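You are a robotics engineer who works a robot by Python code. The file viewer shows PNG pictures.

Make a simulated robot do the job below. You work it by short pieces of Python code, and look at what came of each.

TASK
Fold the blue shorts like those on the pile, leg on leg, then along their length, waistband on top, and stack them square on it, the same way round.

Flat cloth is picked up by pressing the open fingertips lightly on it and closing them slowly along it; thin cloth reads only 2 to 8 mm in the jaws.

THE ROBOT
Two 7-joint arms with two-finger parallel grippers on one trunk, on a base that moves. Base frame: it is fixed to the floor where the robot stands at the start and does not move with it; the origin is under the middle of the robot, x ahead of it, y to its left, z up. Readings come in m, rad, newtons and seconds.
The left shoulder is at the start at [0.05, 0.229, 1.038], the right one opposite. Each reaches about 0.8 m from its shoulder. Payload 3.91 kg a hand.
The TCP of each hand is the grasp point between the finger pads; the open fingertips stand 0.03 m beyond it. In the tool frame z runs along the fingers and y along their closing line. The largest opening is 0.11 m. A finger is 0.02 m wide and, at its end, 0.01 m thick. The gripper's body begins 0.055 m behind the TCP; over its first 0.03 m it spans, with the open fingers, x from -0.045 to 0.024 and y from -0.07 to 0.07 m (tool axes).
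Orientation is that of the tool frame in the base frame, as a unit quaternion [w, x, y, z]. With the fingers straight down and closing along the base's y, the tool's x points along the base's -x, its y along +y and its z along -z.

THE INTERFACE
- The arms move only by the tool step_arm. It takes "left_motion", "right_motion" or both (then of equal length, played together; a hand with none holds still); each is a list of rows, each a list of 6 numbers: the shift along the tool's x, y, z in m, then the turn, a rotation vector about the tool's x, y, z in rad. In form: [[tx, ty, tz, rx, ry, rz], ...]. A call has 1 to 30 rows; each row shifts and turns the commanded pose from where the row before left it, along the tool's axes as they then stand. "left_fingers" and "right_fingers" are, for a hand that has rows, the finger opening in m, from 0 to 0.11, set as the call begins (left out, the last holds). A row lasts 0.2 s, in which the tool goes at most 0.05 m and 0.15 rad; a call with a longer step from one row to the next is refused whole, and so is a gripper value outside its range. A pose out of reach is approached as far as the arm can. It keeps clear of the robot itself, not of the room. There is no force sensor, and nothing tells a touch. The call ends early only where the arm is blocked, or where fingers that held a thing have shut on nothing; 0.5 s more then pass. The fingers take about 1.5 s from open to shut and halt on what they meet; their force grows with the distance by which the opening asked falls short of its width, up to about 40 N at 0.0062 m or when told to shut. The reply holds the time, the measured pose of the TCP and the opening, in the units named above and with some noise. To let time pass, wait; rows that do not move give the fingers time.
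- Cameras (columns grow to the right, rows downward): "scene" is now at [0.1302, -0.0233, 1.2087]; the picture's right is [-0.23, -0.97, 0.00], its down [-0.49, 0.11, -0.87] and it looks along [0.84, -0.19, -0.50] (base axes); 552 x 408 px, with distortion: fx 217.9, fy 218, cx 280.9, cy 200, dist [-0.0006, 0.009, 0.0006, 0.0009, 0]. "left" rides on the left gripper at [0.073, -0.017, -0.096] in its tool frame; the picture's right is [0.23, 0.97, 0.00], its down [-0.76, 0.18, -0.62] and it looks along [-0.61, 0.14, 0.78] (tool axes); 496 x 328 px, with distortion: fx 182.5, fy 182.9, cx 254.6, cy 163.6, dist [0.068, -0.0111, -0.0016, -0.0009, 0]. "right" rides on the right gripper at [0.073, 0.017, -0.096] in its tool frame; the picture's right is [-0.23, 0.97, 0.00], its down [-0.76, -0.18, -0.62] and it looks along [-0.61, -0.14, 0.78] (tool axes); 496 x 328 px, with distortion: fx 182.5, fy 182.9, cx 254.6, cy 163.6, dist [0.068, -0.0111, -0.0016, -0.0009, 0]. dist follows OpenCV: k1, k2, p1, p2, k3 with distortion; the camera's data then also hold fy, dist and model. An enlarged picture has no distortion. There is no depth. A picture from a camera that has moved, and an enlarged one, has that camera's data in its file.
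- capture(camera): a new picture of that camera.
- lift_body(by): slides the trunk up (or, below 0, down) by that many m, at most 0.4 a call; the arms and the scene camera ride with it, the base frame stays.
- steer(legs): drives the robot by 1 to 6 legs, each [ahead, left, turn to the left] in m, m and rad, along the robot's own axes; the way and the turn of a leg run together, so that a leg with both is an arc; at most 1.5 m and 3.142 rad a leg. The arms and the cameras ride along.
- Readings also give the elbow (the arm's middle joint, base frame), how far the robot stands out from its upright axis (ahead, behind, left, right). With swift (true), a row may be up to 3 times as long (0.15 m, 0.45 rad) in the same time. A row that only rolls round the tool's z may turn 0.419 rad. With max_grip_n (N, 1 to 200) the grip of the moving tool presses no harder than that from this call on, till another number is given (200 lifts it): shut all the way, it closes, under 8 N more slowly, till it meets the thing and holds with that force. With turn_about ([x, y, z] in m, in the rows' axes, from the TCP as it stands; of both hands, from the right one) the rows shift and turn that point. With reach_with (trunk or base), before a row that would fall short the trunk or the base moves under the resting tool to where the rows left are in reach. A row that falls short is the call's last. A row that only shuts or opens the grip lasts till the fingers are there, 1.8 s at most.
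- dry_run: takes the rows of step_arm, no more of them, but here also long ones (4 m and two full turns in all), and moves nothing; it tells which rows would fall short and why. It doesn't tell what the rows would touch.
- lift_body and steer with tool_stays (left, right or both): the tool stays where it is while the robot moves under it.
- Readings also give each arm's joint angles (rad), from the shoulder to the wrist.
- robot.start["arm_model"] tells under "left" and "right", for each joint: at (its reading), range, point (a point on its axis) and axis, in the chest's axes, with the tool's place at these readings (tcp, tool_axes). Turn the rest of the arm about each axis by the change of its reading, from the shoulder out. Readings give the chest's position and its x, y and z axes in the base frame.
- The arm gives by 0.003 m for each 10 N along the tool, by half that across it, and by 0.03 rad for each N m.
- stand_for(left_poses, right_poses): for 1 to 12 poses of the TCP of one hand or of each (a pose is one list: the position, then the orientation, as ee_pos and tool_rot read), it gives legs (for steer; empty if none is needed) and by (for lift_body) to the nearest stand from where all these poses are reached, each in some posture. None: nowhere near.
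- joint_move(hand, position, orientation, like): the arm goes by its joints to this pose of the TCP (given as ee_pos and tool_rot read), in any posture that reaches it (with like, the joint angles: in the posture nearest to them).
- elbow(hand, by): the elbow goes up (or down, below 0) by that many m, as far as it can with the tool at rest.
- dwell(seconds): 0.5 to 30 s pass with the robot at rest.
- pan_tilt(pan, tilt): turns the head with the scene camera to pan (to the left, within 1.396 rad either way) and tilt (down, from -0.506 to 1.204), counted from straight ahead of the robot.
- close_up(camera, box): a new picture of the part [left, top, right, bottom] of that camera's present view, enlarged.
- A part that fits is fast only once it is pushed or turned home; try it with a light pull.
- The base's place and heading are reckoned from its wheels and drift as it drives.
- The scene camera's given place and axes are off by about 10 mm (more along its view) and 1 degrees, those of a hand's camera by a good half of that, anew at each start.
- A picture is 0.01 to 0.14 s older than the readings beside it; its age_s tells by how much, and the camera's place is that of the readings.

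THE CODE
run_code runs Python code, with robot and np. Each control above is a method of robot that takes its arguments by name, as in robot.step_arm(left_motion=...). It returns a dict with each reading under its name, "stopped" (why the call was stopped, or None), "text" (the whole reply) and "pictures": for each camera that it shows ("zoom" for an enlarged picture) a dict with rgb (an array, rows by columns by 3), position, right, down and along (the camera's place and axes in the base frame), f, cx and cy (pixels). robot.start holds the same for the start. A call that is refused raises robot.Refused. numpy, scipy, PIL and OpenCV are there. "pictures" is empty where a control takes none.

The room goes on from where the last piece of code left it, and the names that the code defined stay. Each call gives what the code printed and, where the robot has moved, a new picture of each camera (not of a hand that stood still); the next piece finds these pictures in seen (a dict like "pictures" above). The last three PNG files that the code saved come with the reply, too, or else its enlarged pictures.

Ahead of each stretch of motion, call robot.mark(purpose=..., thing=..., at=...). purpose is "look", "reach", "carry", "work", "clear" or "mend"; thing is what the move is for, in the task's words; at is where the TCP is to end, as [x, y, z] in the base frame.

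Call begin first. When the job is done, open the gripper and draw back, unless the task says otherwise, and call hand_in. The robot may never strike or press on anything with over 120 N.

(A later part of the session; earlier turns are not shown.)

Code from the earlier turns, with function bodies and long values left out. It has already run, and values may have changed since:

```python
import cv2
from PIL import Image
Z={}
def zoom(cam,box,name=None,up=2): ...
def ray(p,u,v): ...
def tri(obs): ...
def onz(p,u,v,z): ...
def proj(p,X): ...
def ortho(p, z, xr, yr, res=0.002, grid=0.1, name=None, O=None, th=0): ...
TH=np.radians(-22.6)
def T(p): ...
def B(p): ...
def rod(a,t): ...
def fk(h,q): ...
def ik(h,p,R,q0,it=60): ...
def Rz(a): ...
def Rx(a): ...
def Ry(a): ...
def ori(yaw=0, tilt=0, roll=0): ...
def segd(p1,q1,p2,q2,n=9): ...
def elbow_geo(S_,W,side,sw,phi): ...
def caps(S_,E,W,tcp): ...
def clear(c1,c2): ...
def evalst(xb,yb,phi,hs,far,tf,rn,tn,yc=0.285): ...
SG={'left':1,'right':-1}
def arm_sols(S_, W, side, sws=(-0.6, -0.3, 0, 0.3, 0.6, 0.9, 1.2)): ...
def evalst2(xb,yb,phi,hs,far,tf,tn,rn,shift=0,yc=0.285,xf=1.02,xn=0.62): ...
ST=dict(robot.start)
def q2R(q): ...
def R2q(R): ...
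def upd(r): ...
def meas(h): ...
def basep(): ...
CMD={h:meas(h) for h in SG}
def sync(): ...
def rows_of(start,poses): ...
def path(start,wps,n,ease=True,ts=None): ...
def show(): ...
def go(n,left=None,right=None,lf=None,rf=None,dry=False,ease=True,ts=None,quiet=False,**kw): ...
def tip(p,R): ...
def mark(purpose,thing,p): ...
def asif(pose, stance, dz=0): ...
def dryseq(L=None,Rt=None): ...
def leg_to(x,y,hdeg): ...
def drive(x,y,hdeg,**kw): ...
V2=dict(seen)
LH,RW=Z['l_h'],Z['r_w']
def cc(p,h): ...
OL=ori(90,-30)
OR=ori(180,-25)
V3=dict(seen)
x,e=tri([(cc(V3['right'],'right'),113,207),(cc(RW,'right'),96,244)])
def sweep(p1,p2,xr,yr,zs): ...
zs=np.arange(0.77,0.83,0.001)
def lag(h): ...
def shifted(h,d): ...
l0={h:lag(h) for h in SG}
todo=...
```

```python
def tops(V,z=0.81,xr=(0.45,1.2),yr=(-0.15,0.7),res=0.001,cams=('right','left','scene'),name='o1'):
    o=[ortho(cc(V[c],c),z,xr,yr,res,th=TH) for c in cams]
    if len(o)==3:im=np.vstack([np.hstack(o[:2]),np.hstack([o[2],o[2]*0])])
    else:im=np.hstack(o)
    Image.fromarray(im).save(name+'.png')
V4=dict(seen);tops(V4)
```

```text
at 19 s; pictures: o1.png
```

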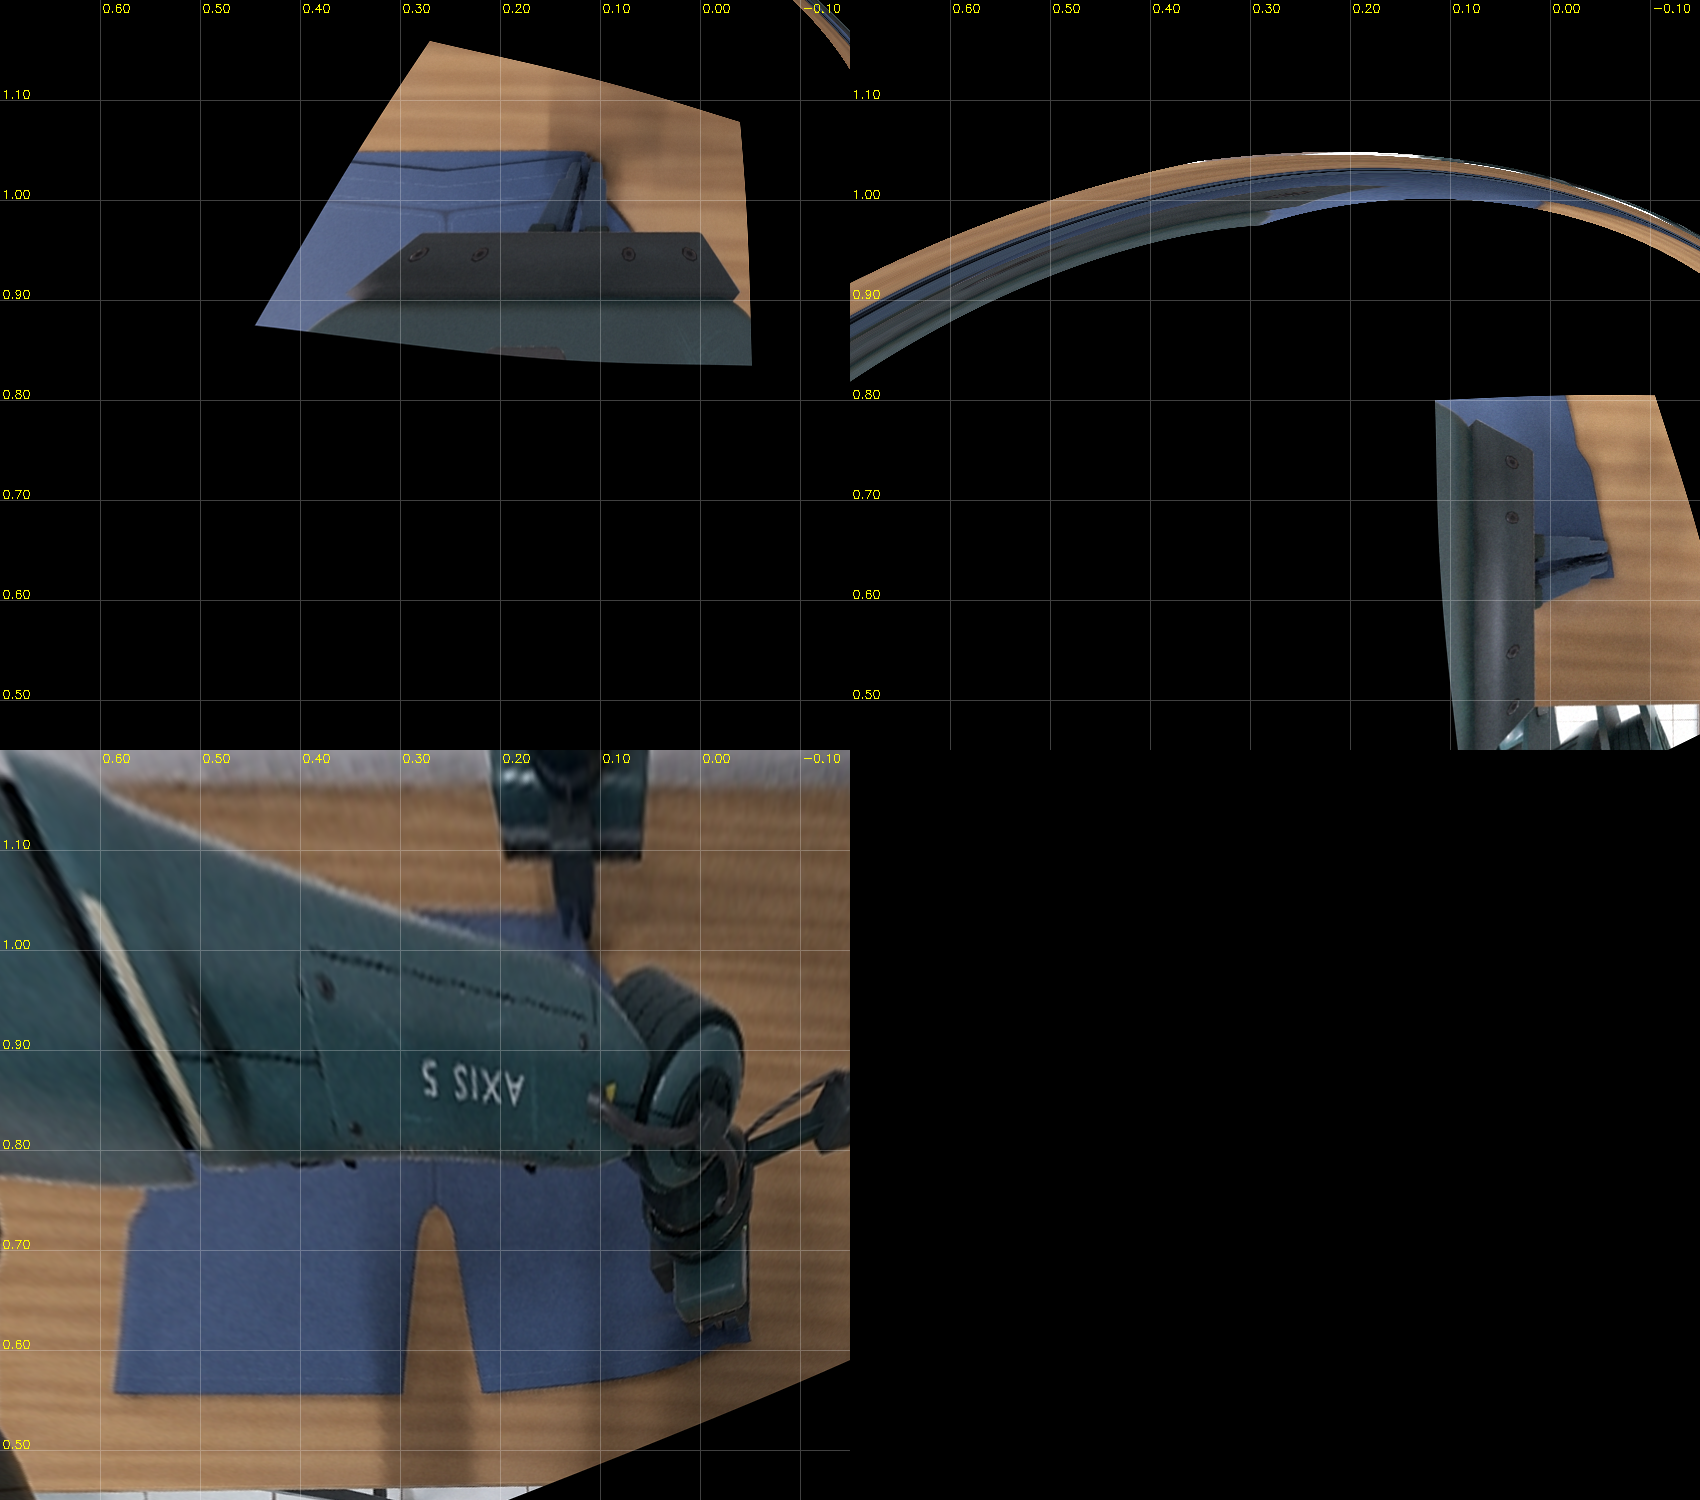

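```python
Lw=[tip([0.644,-0.022,0.895],ori(90,-34)),tip([0.644,0.05,0.99],ori(90,-40)),tip([0.644,0.13,1.04],ori(90,-45))]
Rw=[tip([1.029,0.124,0.848],ori(180,-27)),tip([1.029,0.143,0.884],ori(180,-29)),tip([1.029,0.162,0.903],ori(180,-30))]
ts=[0,0.33,0.7,1]
r=go(14,left=Lw,right=Rw,ts=ts,dry=True)
if 'every row' in r['text']:
    mark('work','fold the blue shorts leg on leg',Rw[-1][0])
    go(14,left=Lw,right=Rw,ts=ts)
```

```text
left max step 0.03 0.025
right max step 0.01 0.009
every row is in reach
left p [0.6448 0.1517 1.0616] err [0.0008 0.0004 0.0004] rot err 0.006 w 0.0074 q [1.967, 0.309, -1.569, 1.576, -0.604, 1.155, -0.892] elb [0.418 0.479 1.154]
right p [1.0143 0.1623 0.9288] err [ 0.0003  0.0003 -0.0002] rot err 0.003 w 0.0068 q [1.883, 0.415, -2.047, 0.974, -1.606, 1.196, 1.107] elb [ 0.74  -0.078  1.118]
base [0.285 0.05  0.524] chest z 1.0375 t 22.8 stopped None [0.71, 0.3, 0.36, 0.41]
at 23 s; pictures: scene, right, left
```

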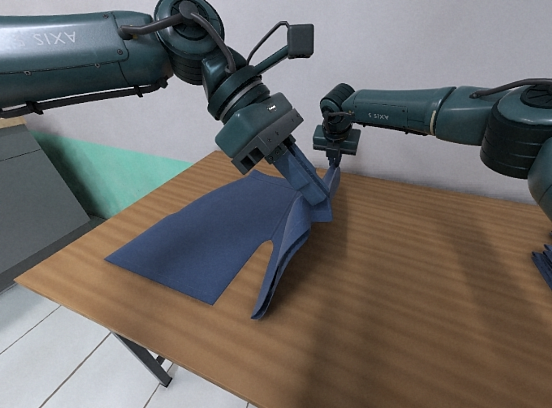

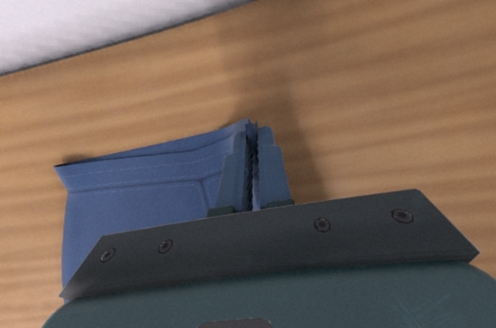

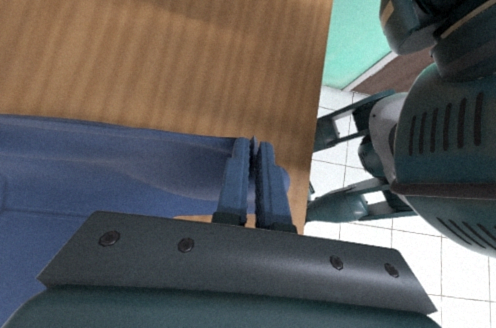

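```python
a=zoom('scene',[200,140,380,330],'s5');b=zoom('left',[0,90,330,240],'l5')
```

```text
at 24 s; pictures: s5.png, l5.png
```

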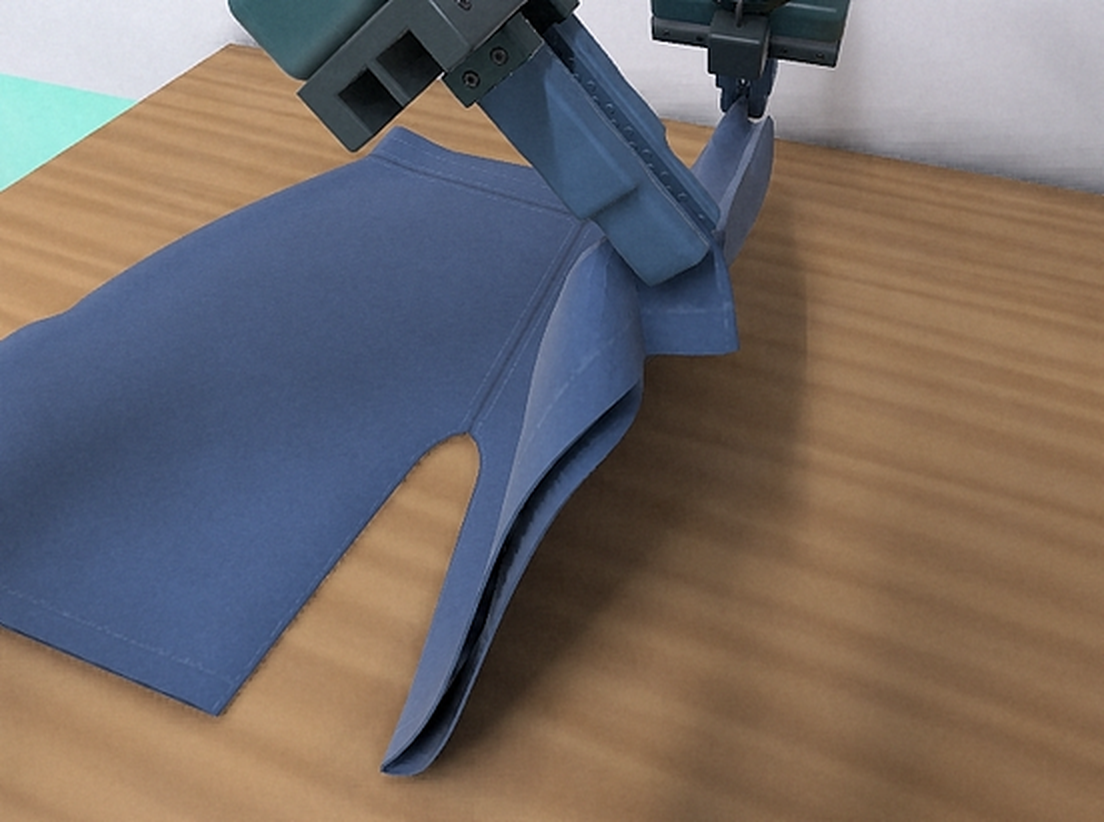

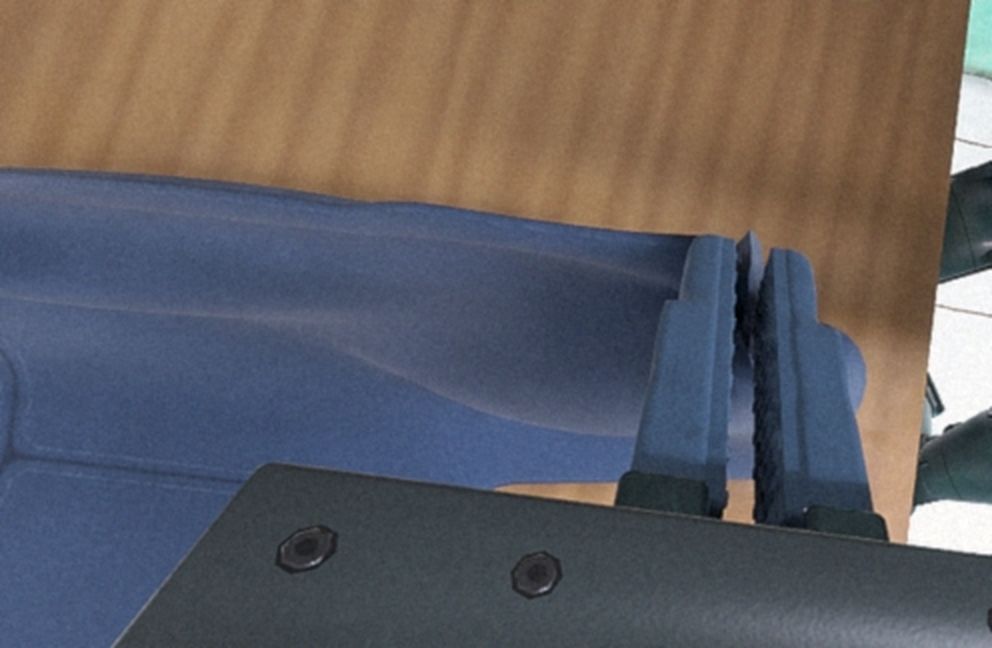

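```python
b=basep()
mark('work','fold the blue shorts leg on leg',CMD['right'][0]+[0,0.2,0])
r=drive(b[0],b[1]+0.2,np.degrees(b[2]))
a=zoom('scene',[150,130,400,360],'s6')
```

```text
left p [0.6433 0.3512 1.0613] err [0. 0. 0.] rot err 0.000 w 0.0074 q [1.967, 0.307, -1.571, 1.576, -0.606, 1.154, -0.892] elb [0.416 0.678 1.154]
right p [1.0128 0.3629 0.9285] err [0. 0. 0.] rot err 0.000 w 0.0068 q [1.883, 0.415, -2.047, 0.974, -1.606, 1.196, 1.107] elb [0.738 0.123 1.118]
base [0.284 0.248 0.52 ] chest z 1.0377 t 26.3 stopped None [0.71, 0.3, 0.36, 0.41]
at 26 s; pictures: scene, right, left, s6.png
```

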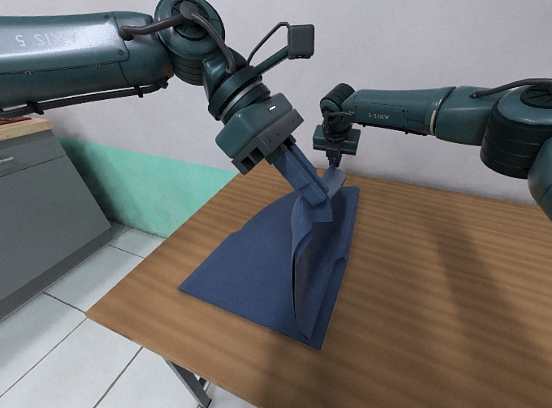

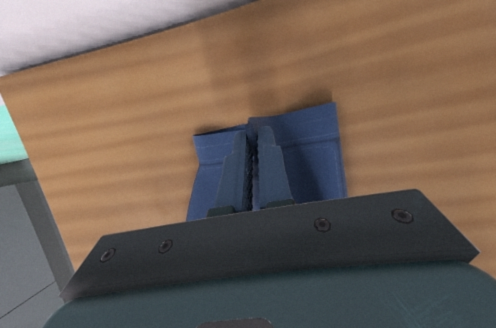

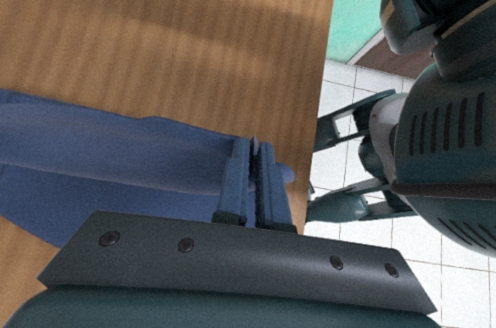

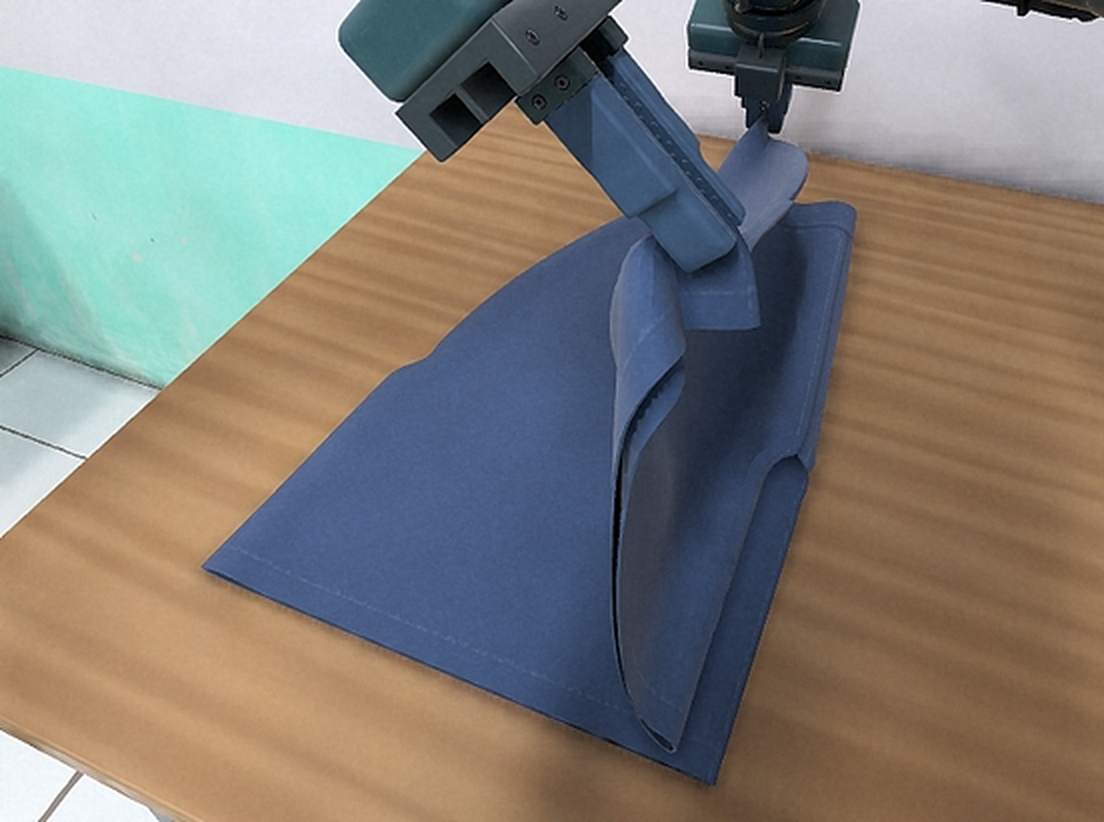

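```python
V6=dict(seen);tops(V6,yr=(0.1,0.75));a=zoom('right',[170,80,370,220],'r6')
```

```text
at 28 s; pictures: o1.png, r6.png
```

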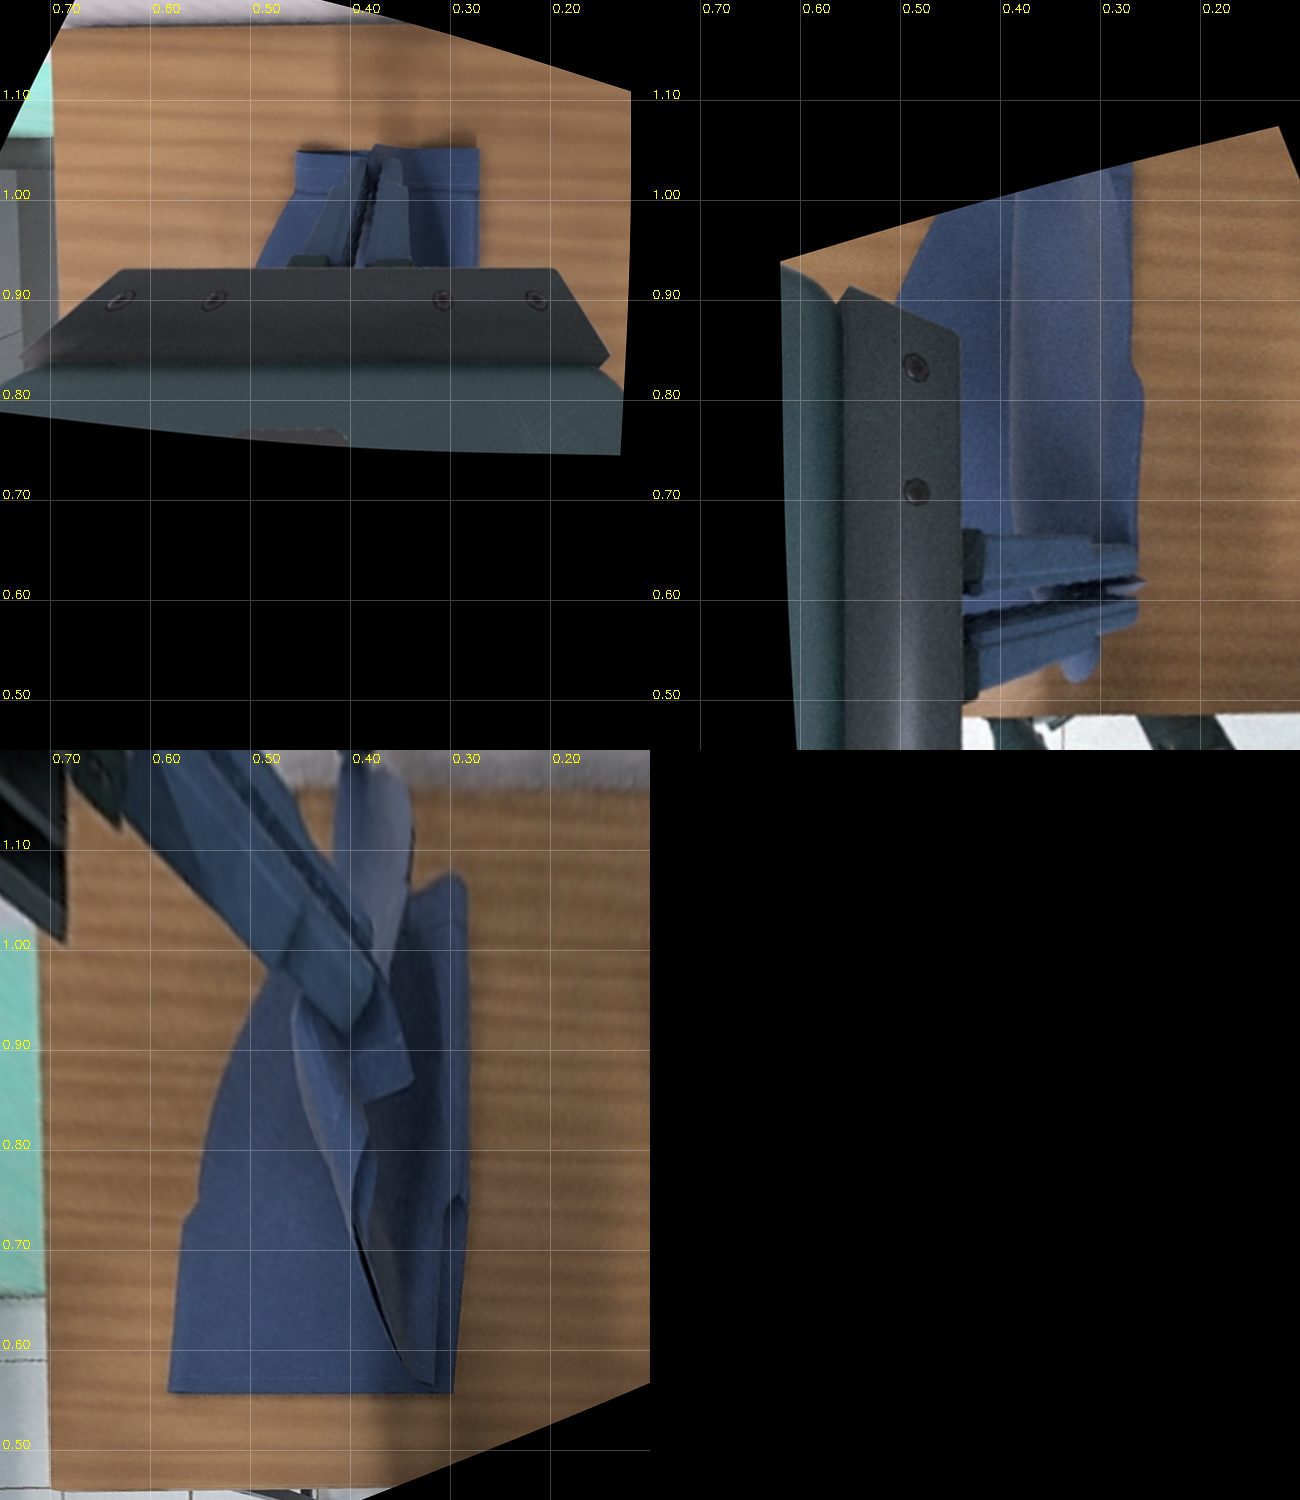

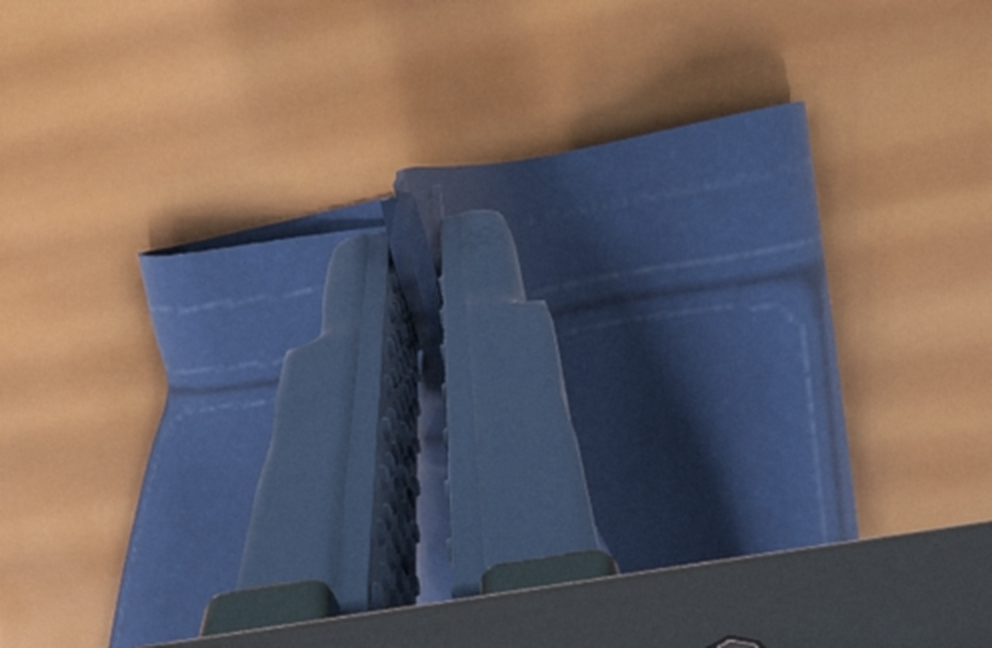

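```python
Lw=[tip([0.643,0.44,0.985],ori(90,-52)),tip([0.643,0.518,0.90],ori(90,-58)),tip([0.643,0.546,0.842],ori(90,-62))]
Rw=[tip([1.028,0.381,0.885],ori(180,-33,-4)),tip([1.028,0.395,0.858],ori(180,-36,-8)),tip([1.028,0.402,0.836],ori(180,-38,-12))]
ts=[0,0.38,0.75,1]
r=go(15,left=Lw,right=Rw,ts=ts,dry=True)
if 'every row' in r['text']:
    mark('work','fold the blue shorts leg on leg',Rw[-1][0])
    go(15,left=Lw,right=Rw,ts=ts)
    a=zoom('scene',[150,130,400,360],'s7');a=zoom('right',[130,70,400,240],'r7');a=zoom('left',[50,40,400,240],'l7')
```

```text
left max step 0.028 0.027
right max step 0.007 0.022
every row is in reach
left p [0.643  0.5721 0.8557] err [ 0.     -0.0003 -0.0004] rot err 0.003 w 0.0074 q [1.407, 0.654, -1.597, 1.276, -0.564, 1.403, -1.66] elb [0.346 0.751 0.994]
right p [1.0084 0.4081 0.8598] err [-0.0011  0.0012  0.0007] rot err 0.005 w 0.0067 q [1.733, 0.171, -2.162, 0.792, -1.763, 1.187, 1.192] elb [0.725 0.199 1.076]
base [0.284 0.248 0.52 ] chest z 1.0372 t 30.9 stopped None [0.73, 0.3, 0.47, 0.34]
at 31 s; pictures: scene, right, left, s7.png, r7.png, l7.png
```

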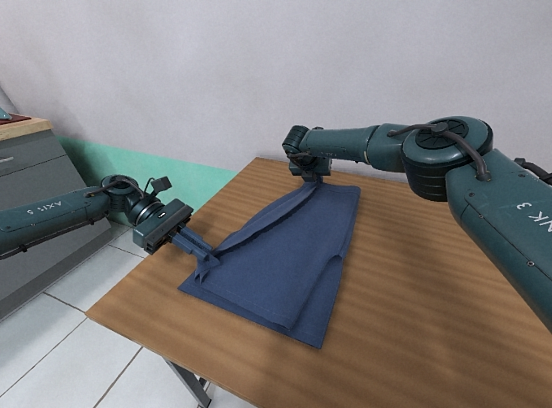

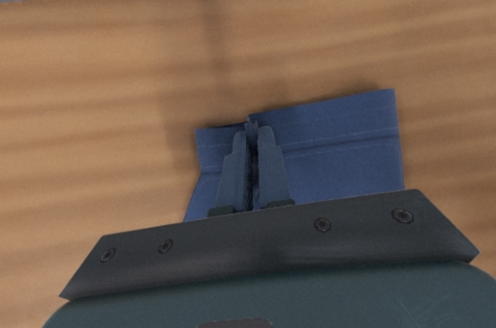

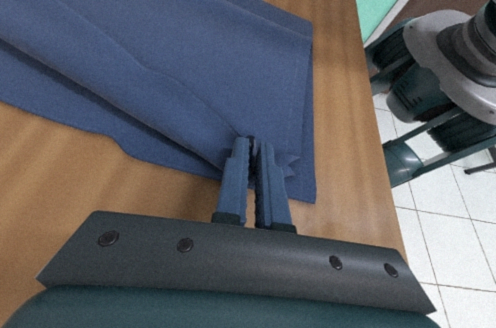

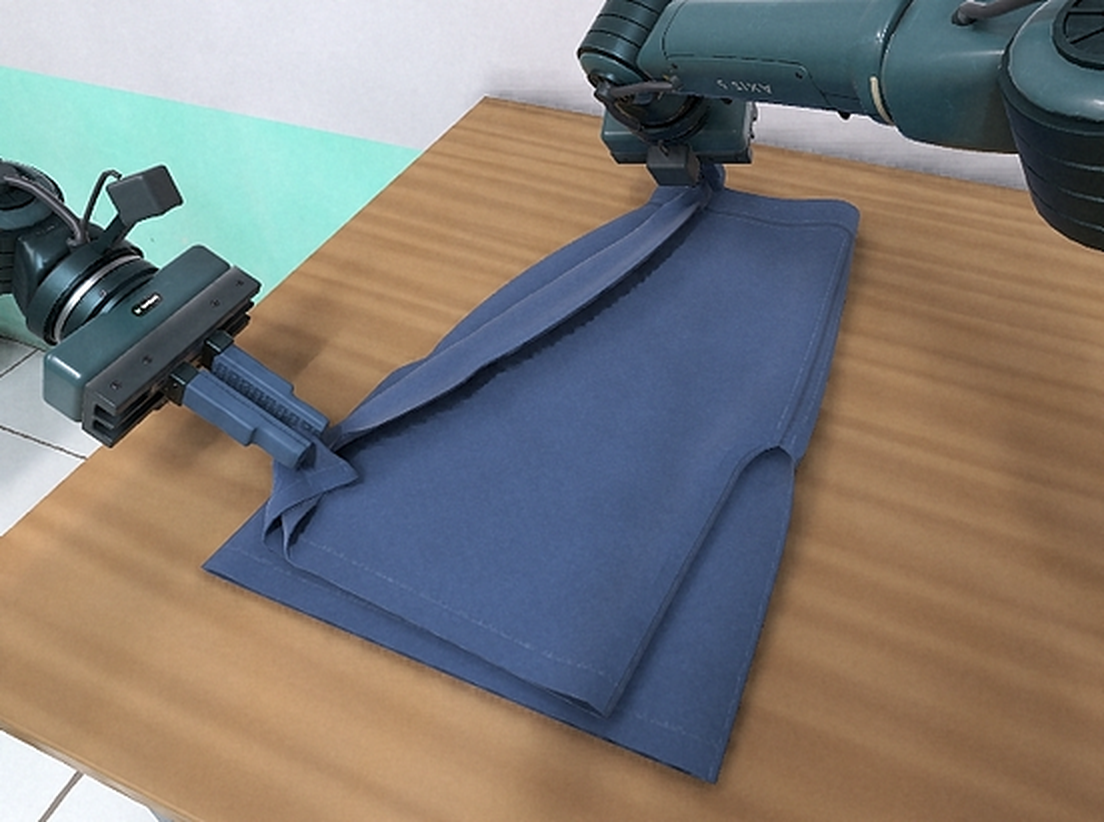

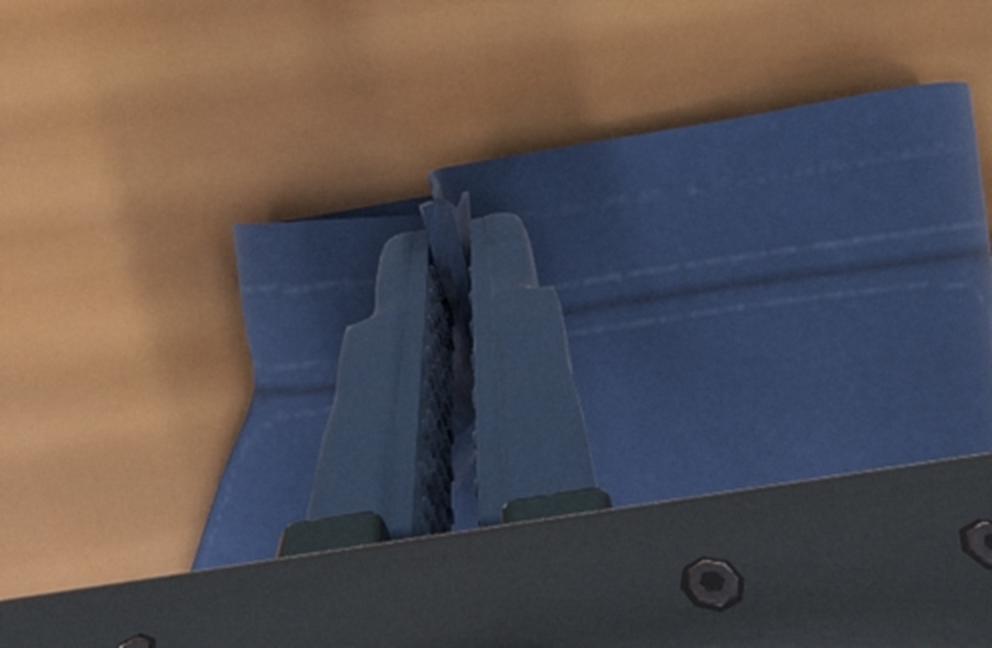

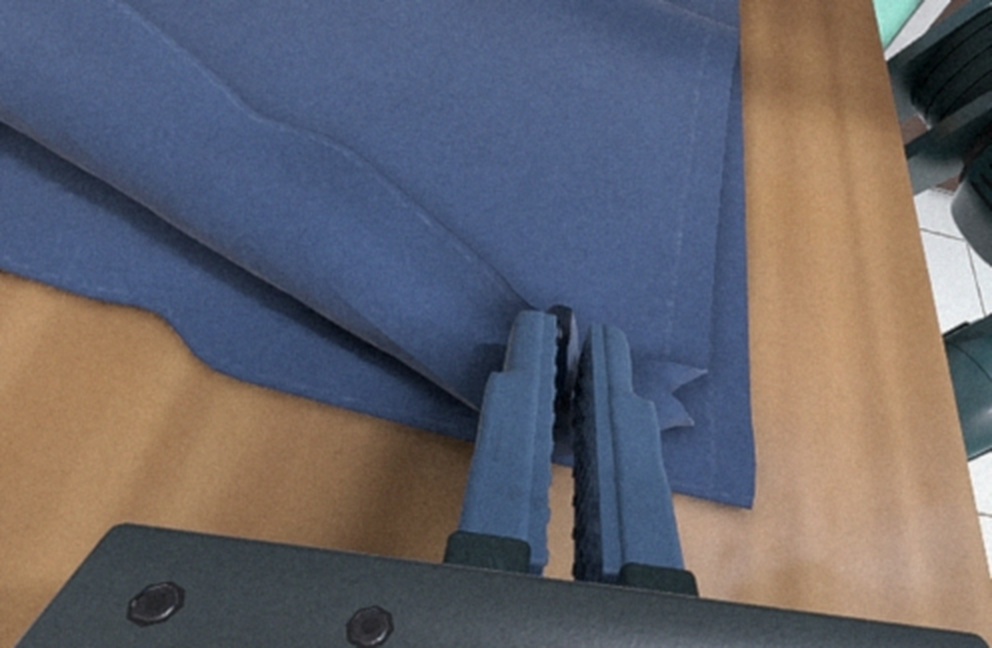

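```python
V7=dict(seen);tops(V7,z=0.815,yr=(0.15,0.7))
```

```text
at 31 s; pictures: o1.png
```

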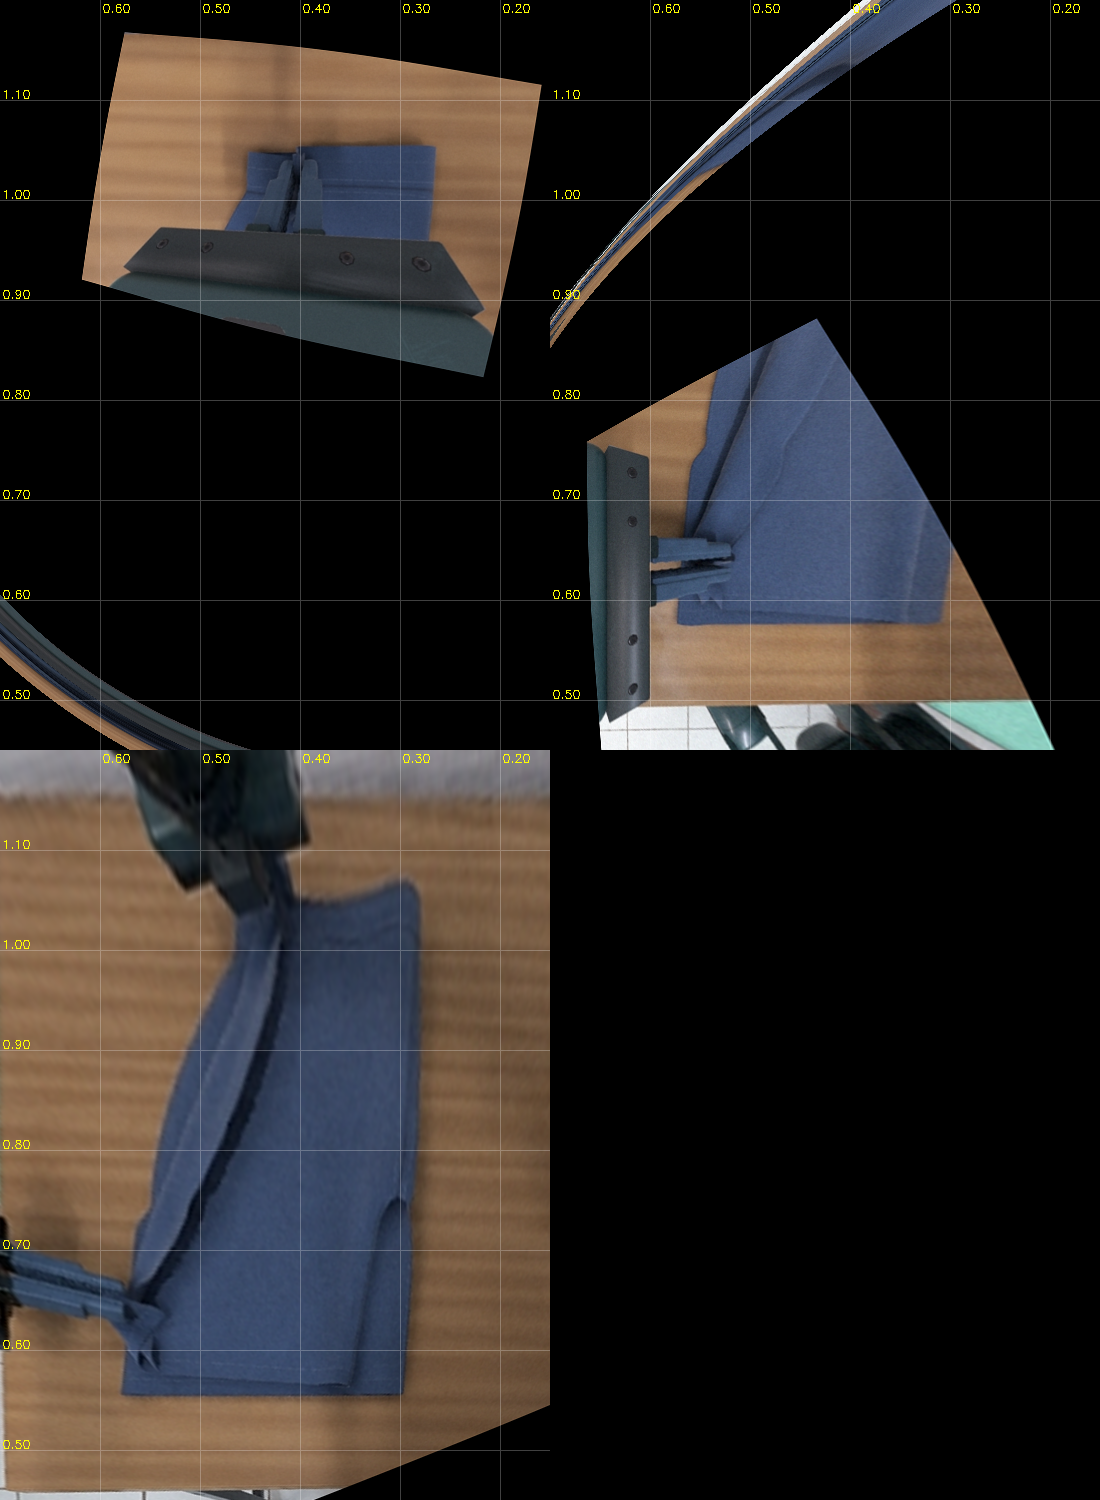

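```python
Lw=[tip([0.643,0.45,0.95],ori(90,-58)),tip([0.643,0.35,1.04],ori(90,-54)),tip([0.640,0.262,1.072],ori(90,-52))]
Rw=[tip([1.027,0.372,0.885],ori(180,-34,-8)),tip([1.026,0.325,0.922],ori(180,-32,-4)),tip([1.025,0.272,0.938],ori(180,-30,0))]
ts=[0,0.38,0.75,1]
for l,r_ in zip(Lw,Rw):print(np.linalg.norm(l[0]+0.03*l[1][:,2]-r_[0]-0.03*r_[1][:,2]))
r=go(15,left=Lw,right=Rw,ts=ts,dry=True)
if 'every row' in r['text']:
    mark('mend','top leg of the blue shorts',Rw[-1][0])
    go(15,left=Lw,right=Rw,ts=ts)
    a=zoom('scene',[200,130,450,370],'s8')
    V8=dict(seen)
```

```text
0.397196424958735
0.4015445180798762
0.40777567362460454
left max step 0.032 0.016
right max step 0.015 0.022
every row is in reach
left p [0.6399 0.2854 1.0901] err [-0.0001 -0.0002 -0.0004] rot err 0.005 w 0.0074 q [1.983, 0.197, -1.522, 1.562, -0.532, 1.025, -0.84] elb [0.436 0.651 1.162]
right p [1.009  0.2724 0.9641] err [-0.001   0.0004  0.0001] rot err 0.006 w 0.0067 q [2.021, 0.693, -2.053, 1.246, -1.641, 1.239, 1.073] elb [0.733 0.032 1.138]
base [0.284 0.248 0.52 ] chest z 1.0381 t 34.6 stopped None [0.66, 0.3, 0.32, 0.48]
at 35 s; pictures: scene, right, left, s8.png
```

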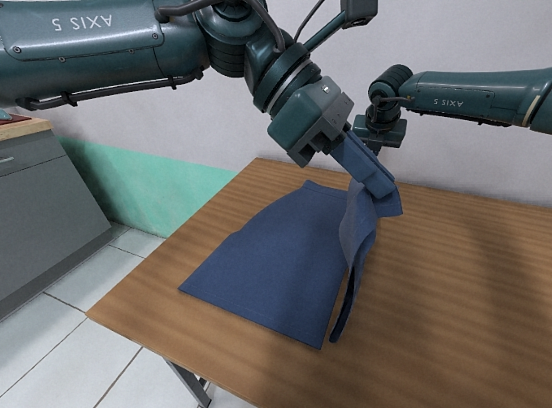

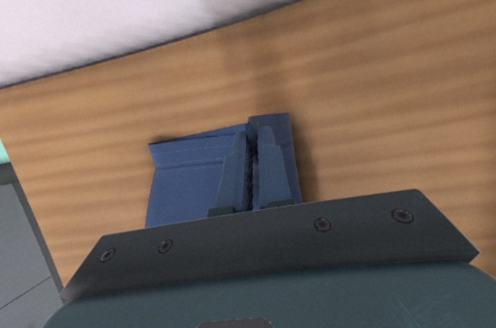

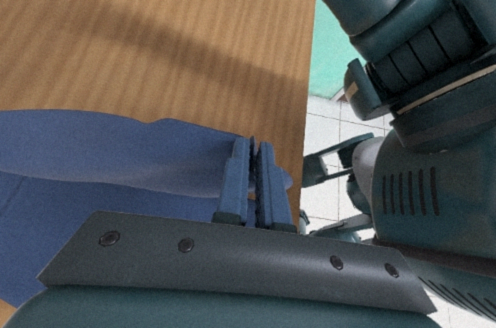

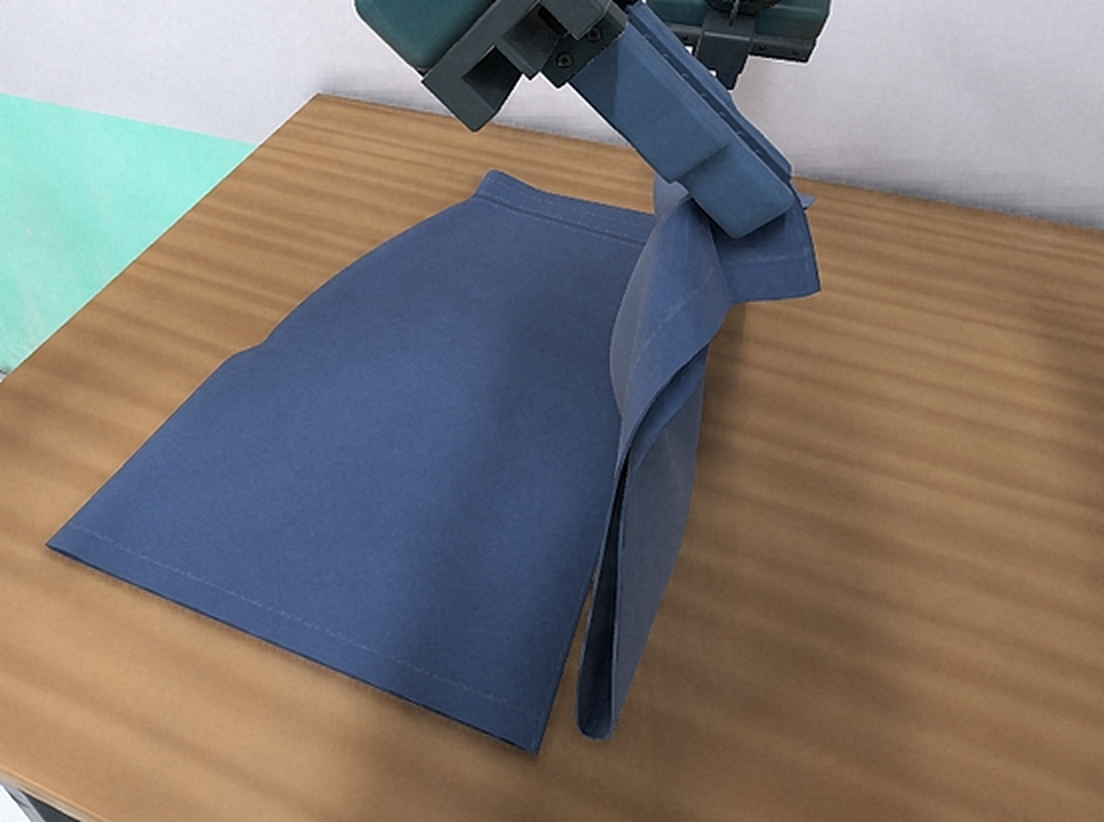

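```python
Lw=[tip([0.641,0.322,1.032],ori(90,-55)),tip([0.642,0.382,0.975],ori(90,-58)),tip([0.642,0.44,0.915],ori(90,-60))]
Rw=[tip([1.026,0.315,0.912],ori(180,-32,-3)),tip([1.026,0.347,0.885],ori(180,-34,-6)),tip([1.026,0.372,0.86],ori(180,-36,-9))]
ts=[0,0.33,0.67,1]
r=go(13,left=Lw,right=Rw,ts=ts,dry=True)
if 'every row' in r['text']:
    mark('work','fold the blue shorts leg on leg',Rw[-1][0])
    go(13,left=Lw,right=Rw,ts=ts)
    a=zoom('scene',[160,140,400,360],'s9')
    tops(seen,z=0.815,yr=(0.15,0.7),cams=('right','scene'))
```

```text
left max step 0.024 0.015
right max step 0.013 0.018
every row is in reach
left p [0.6424 0.4666 0.9296] err [ 0.0004  0.0006 -0.0004] rot err 0.005 w 0.0074 q [1.553, 0.6, -1.583, 1.581, -0.581, 1.169, -1.347] elb [0.365 0.745 1.032]
right p [1.0077 0.376  0.8844] err [-0.0007  0.0002  0.0004] rot err 0.005 w 0.0067 q [1.826, 0.318, -2.145, 0.979, -1.744, 1.187, 1.215] elb [0.737 0.154 1.102]
base [0.284 0.248 0.52 ] chest z 1.0369 t 39.6 stopped None [0.71, 0.3, 0.45, 0.38]
at 40 s; pictures: scene, right, left, s9.png, o1.png
```

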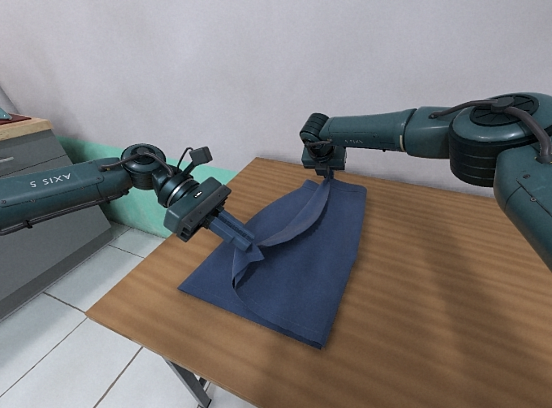

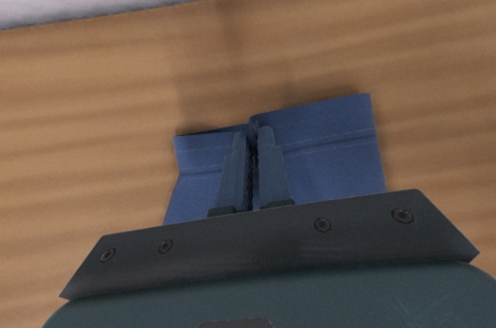

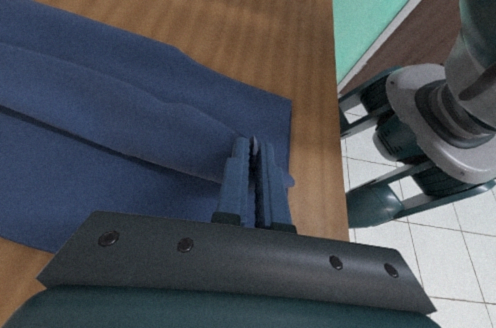

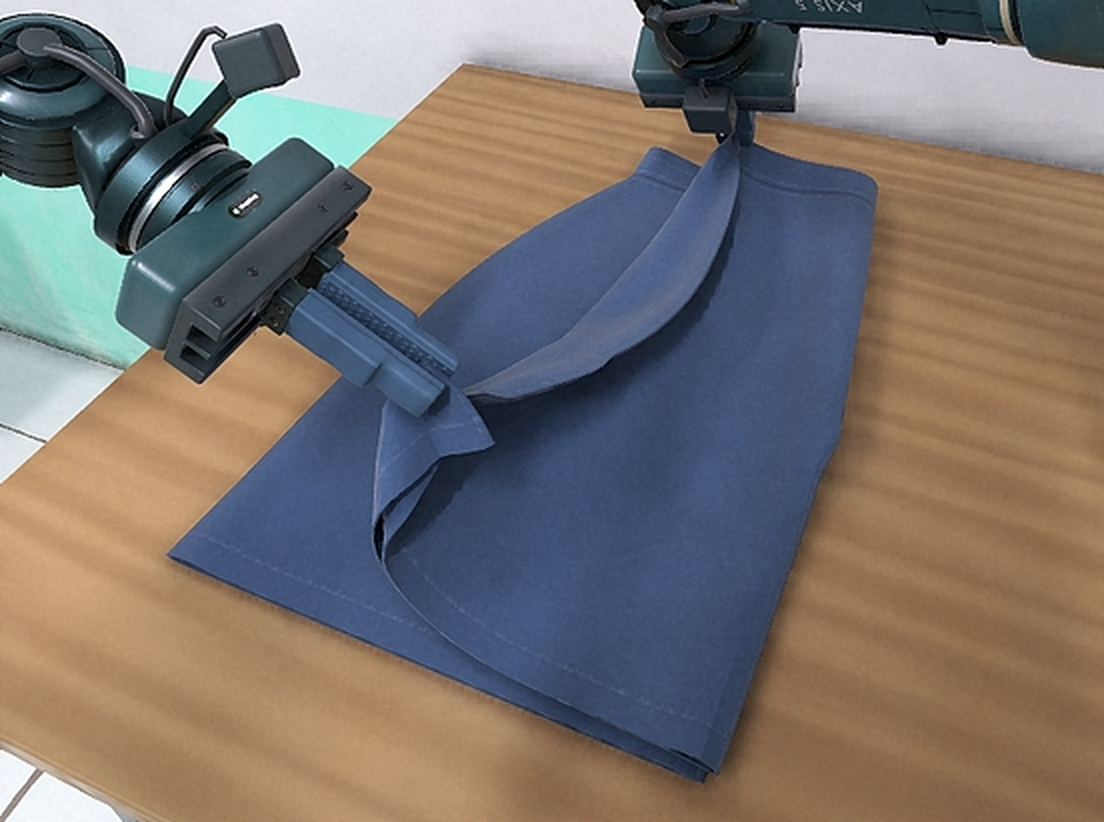

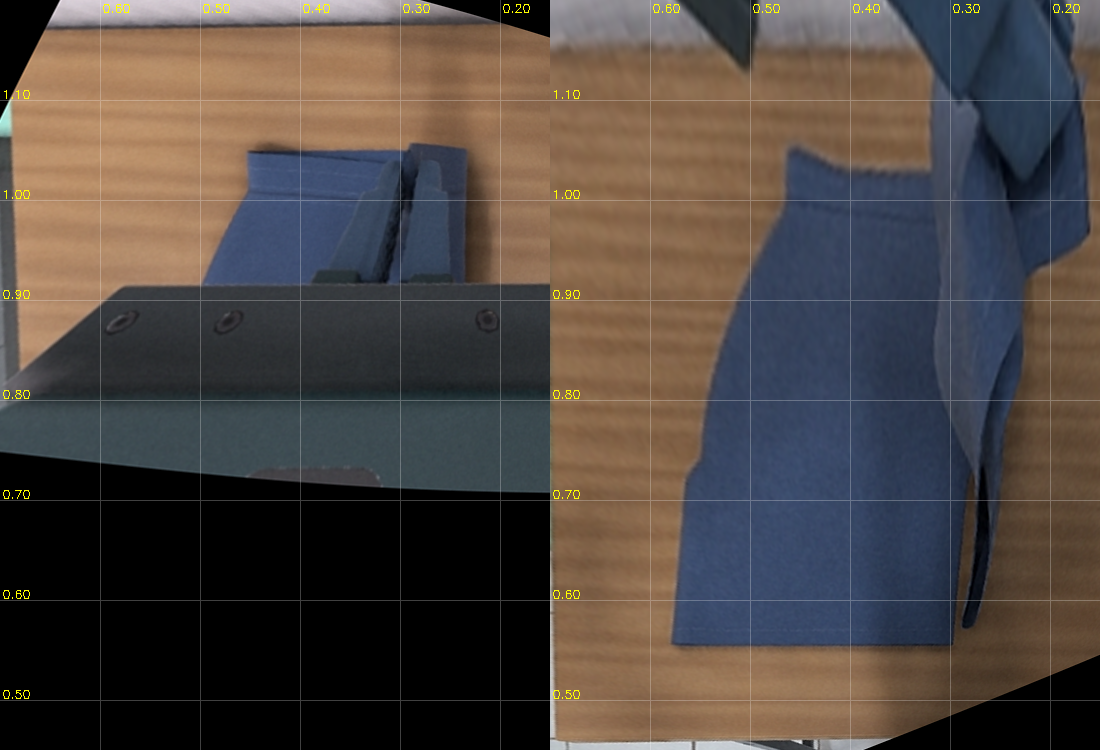

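```python
def fresh(cams=('scene','left','right')): return {c:robot.capture(camera=c)['pictures'][c] for c in cams}
V9=fresh();tops(V9,z=0.82,yr=(0.15,0.7))
```

```text
at 40 s; pictures: o1.png
```

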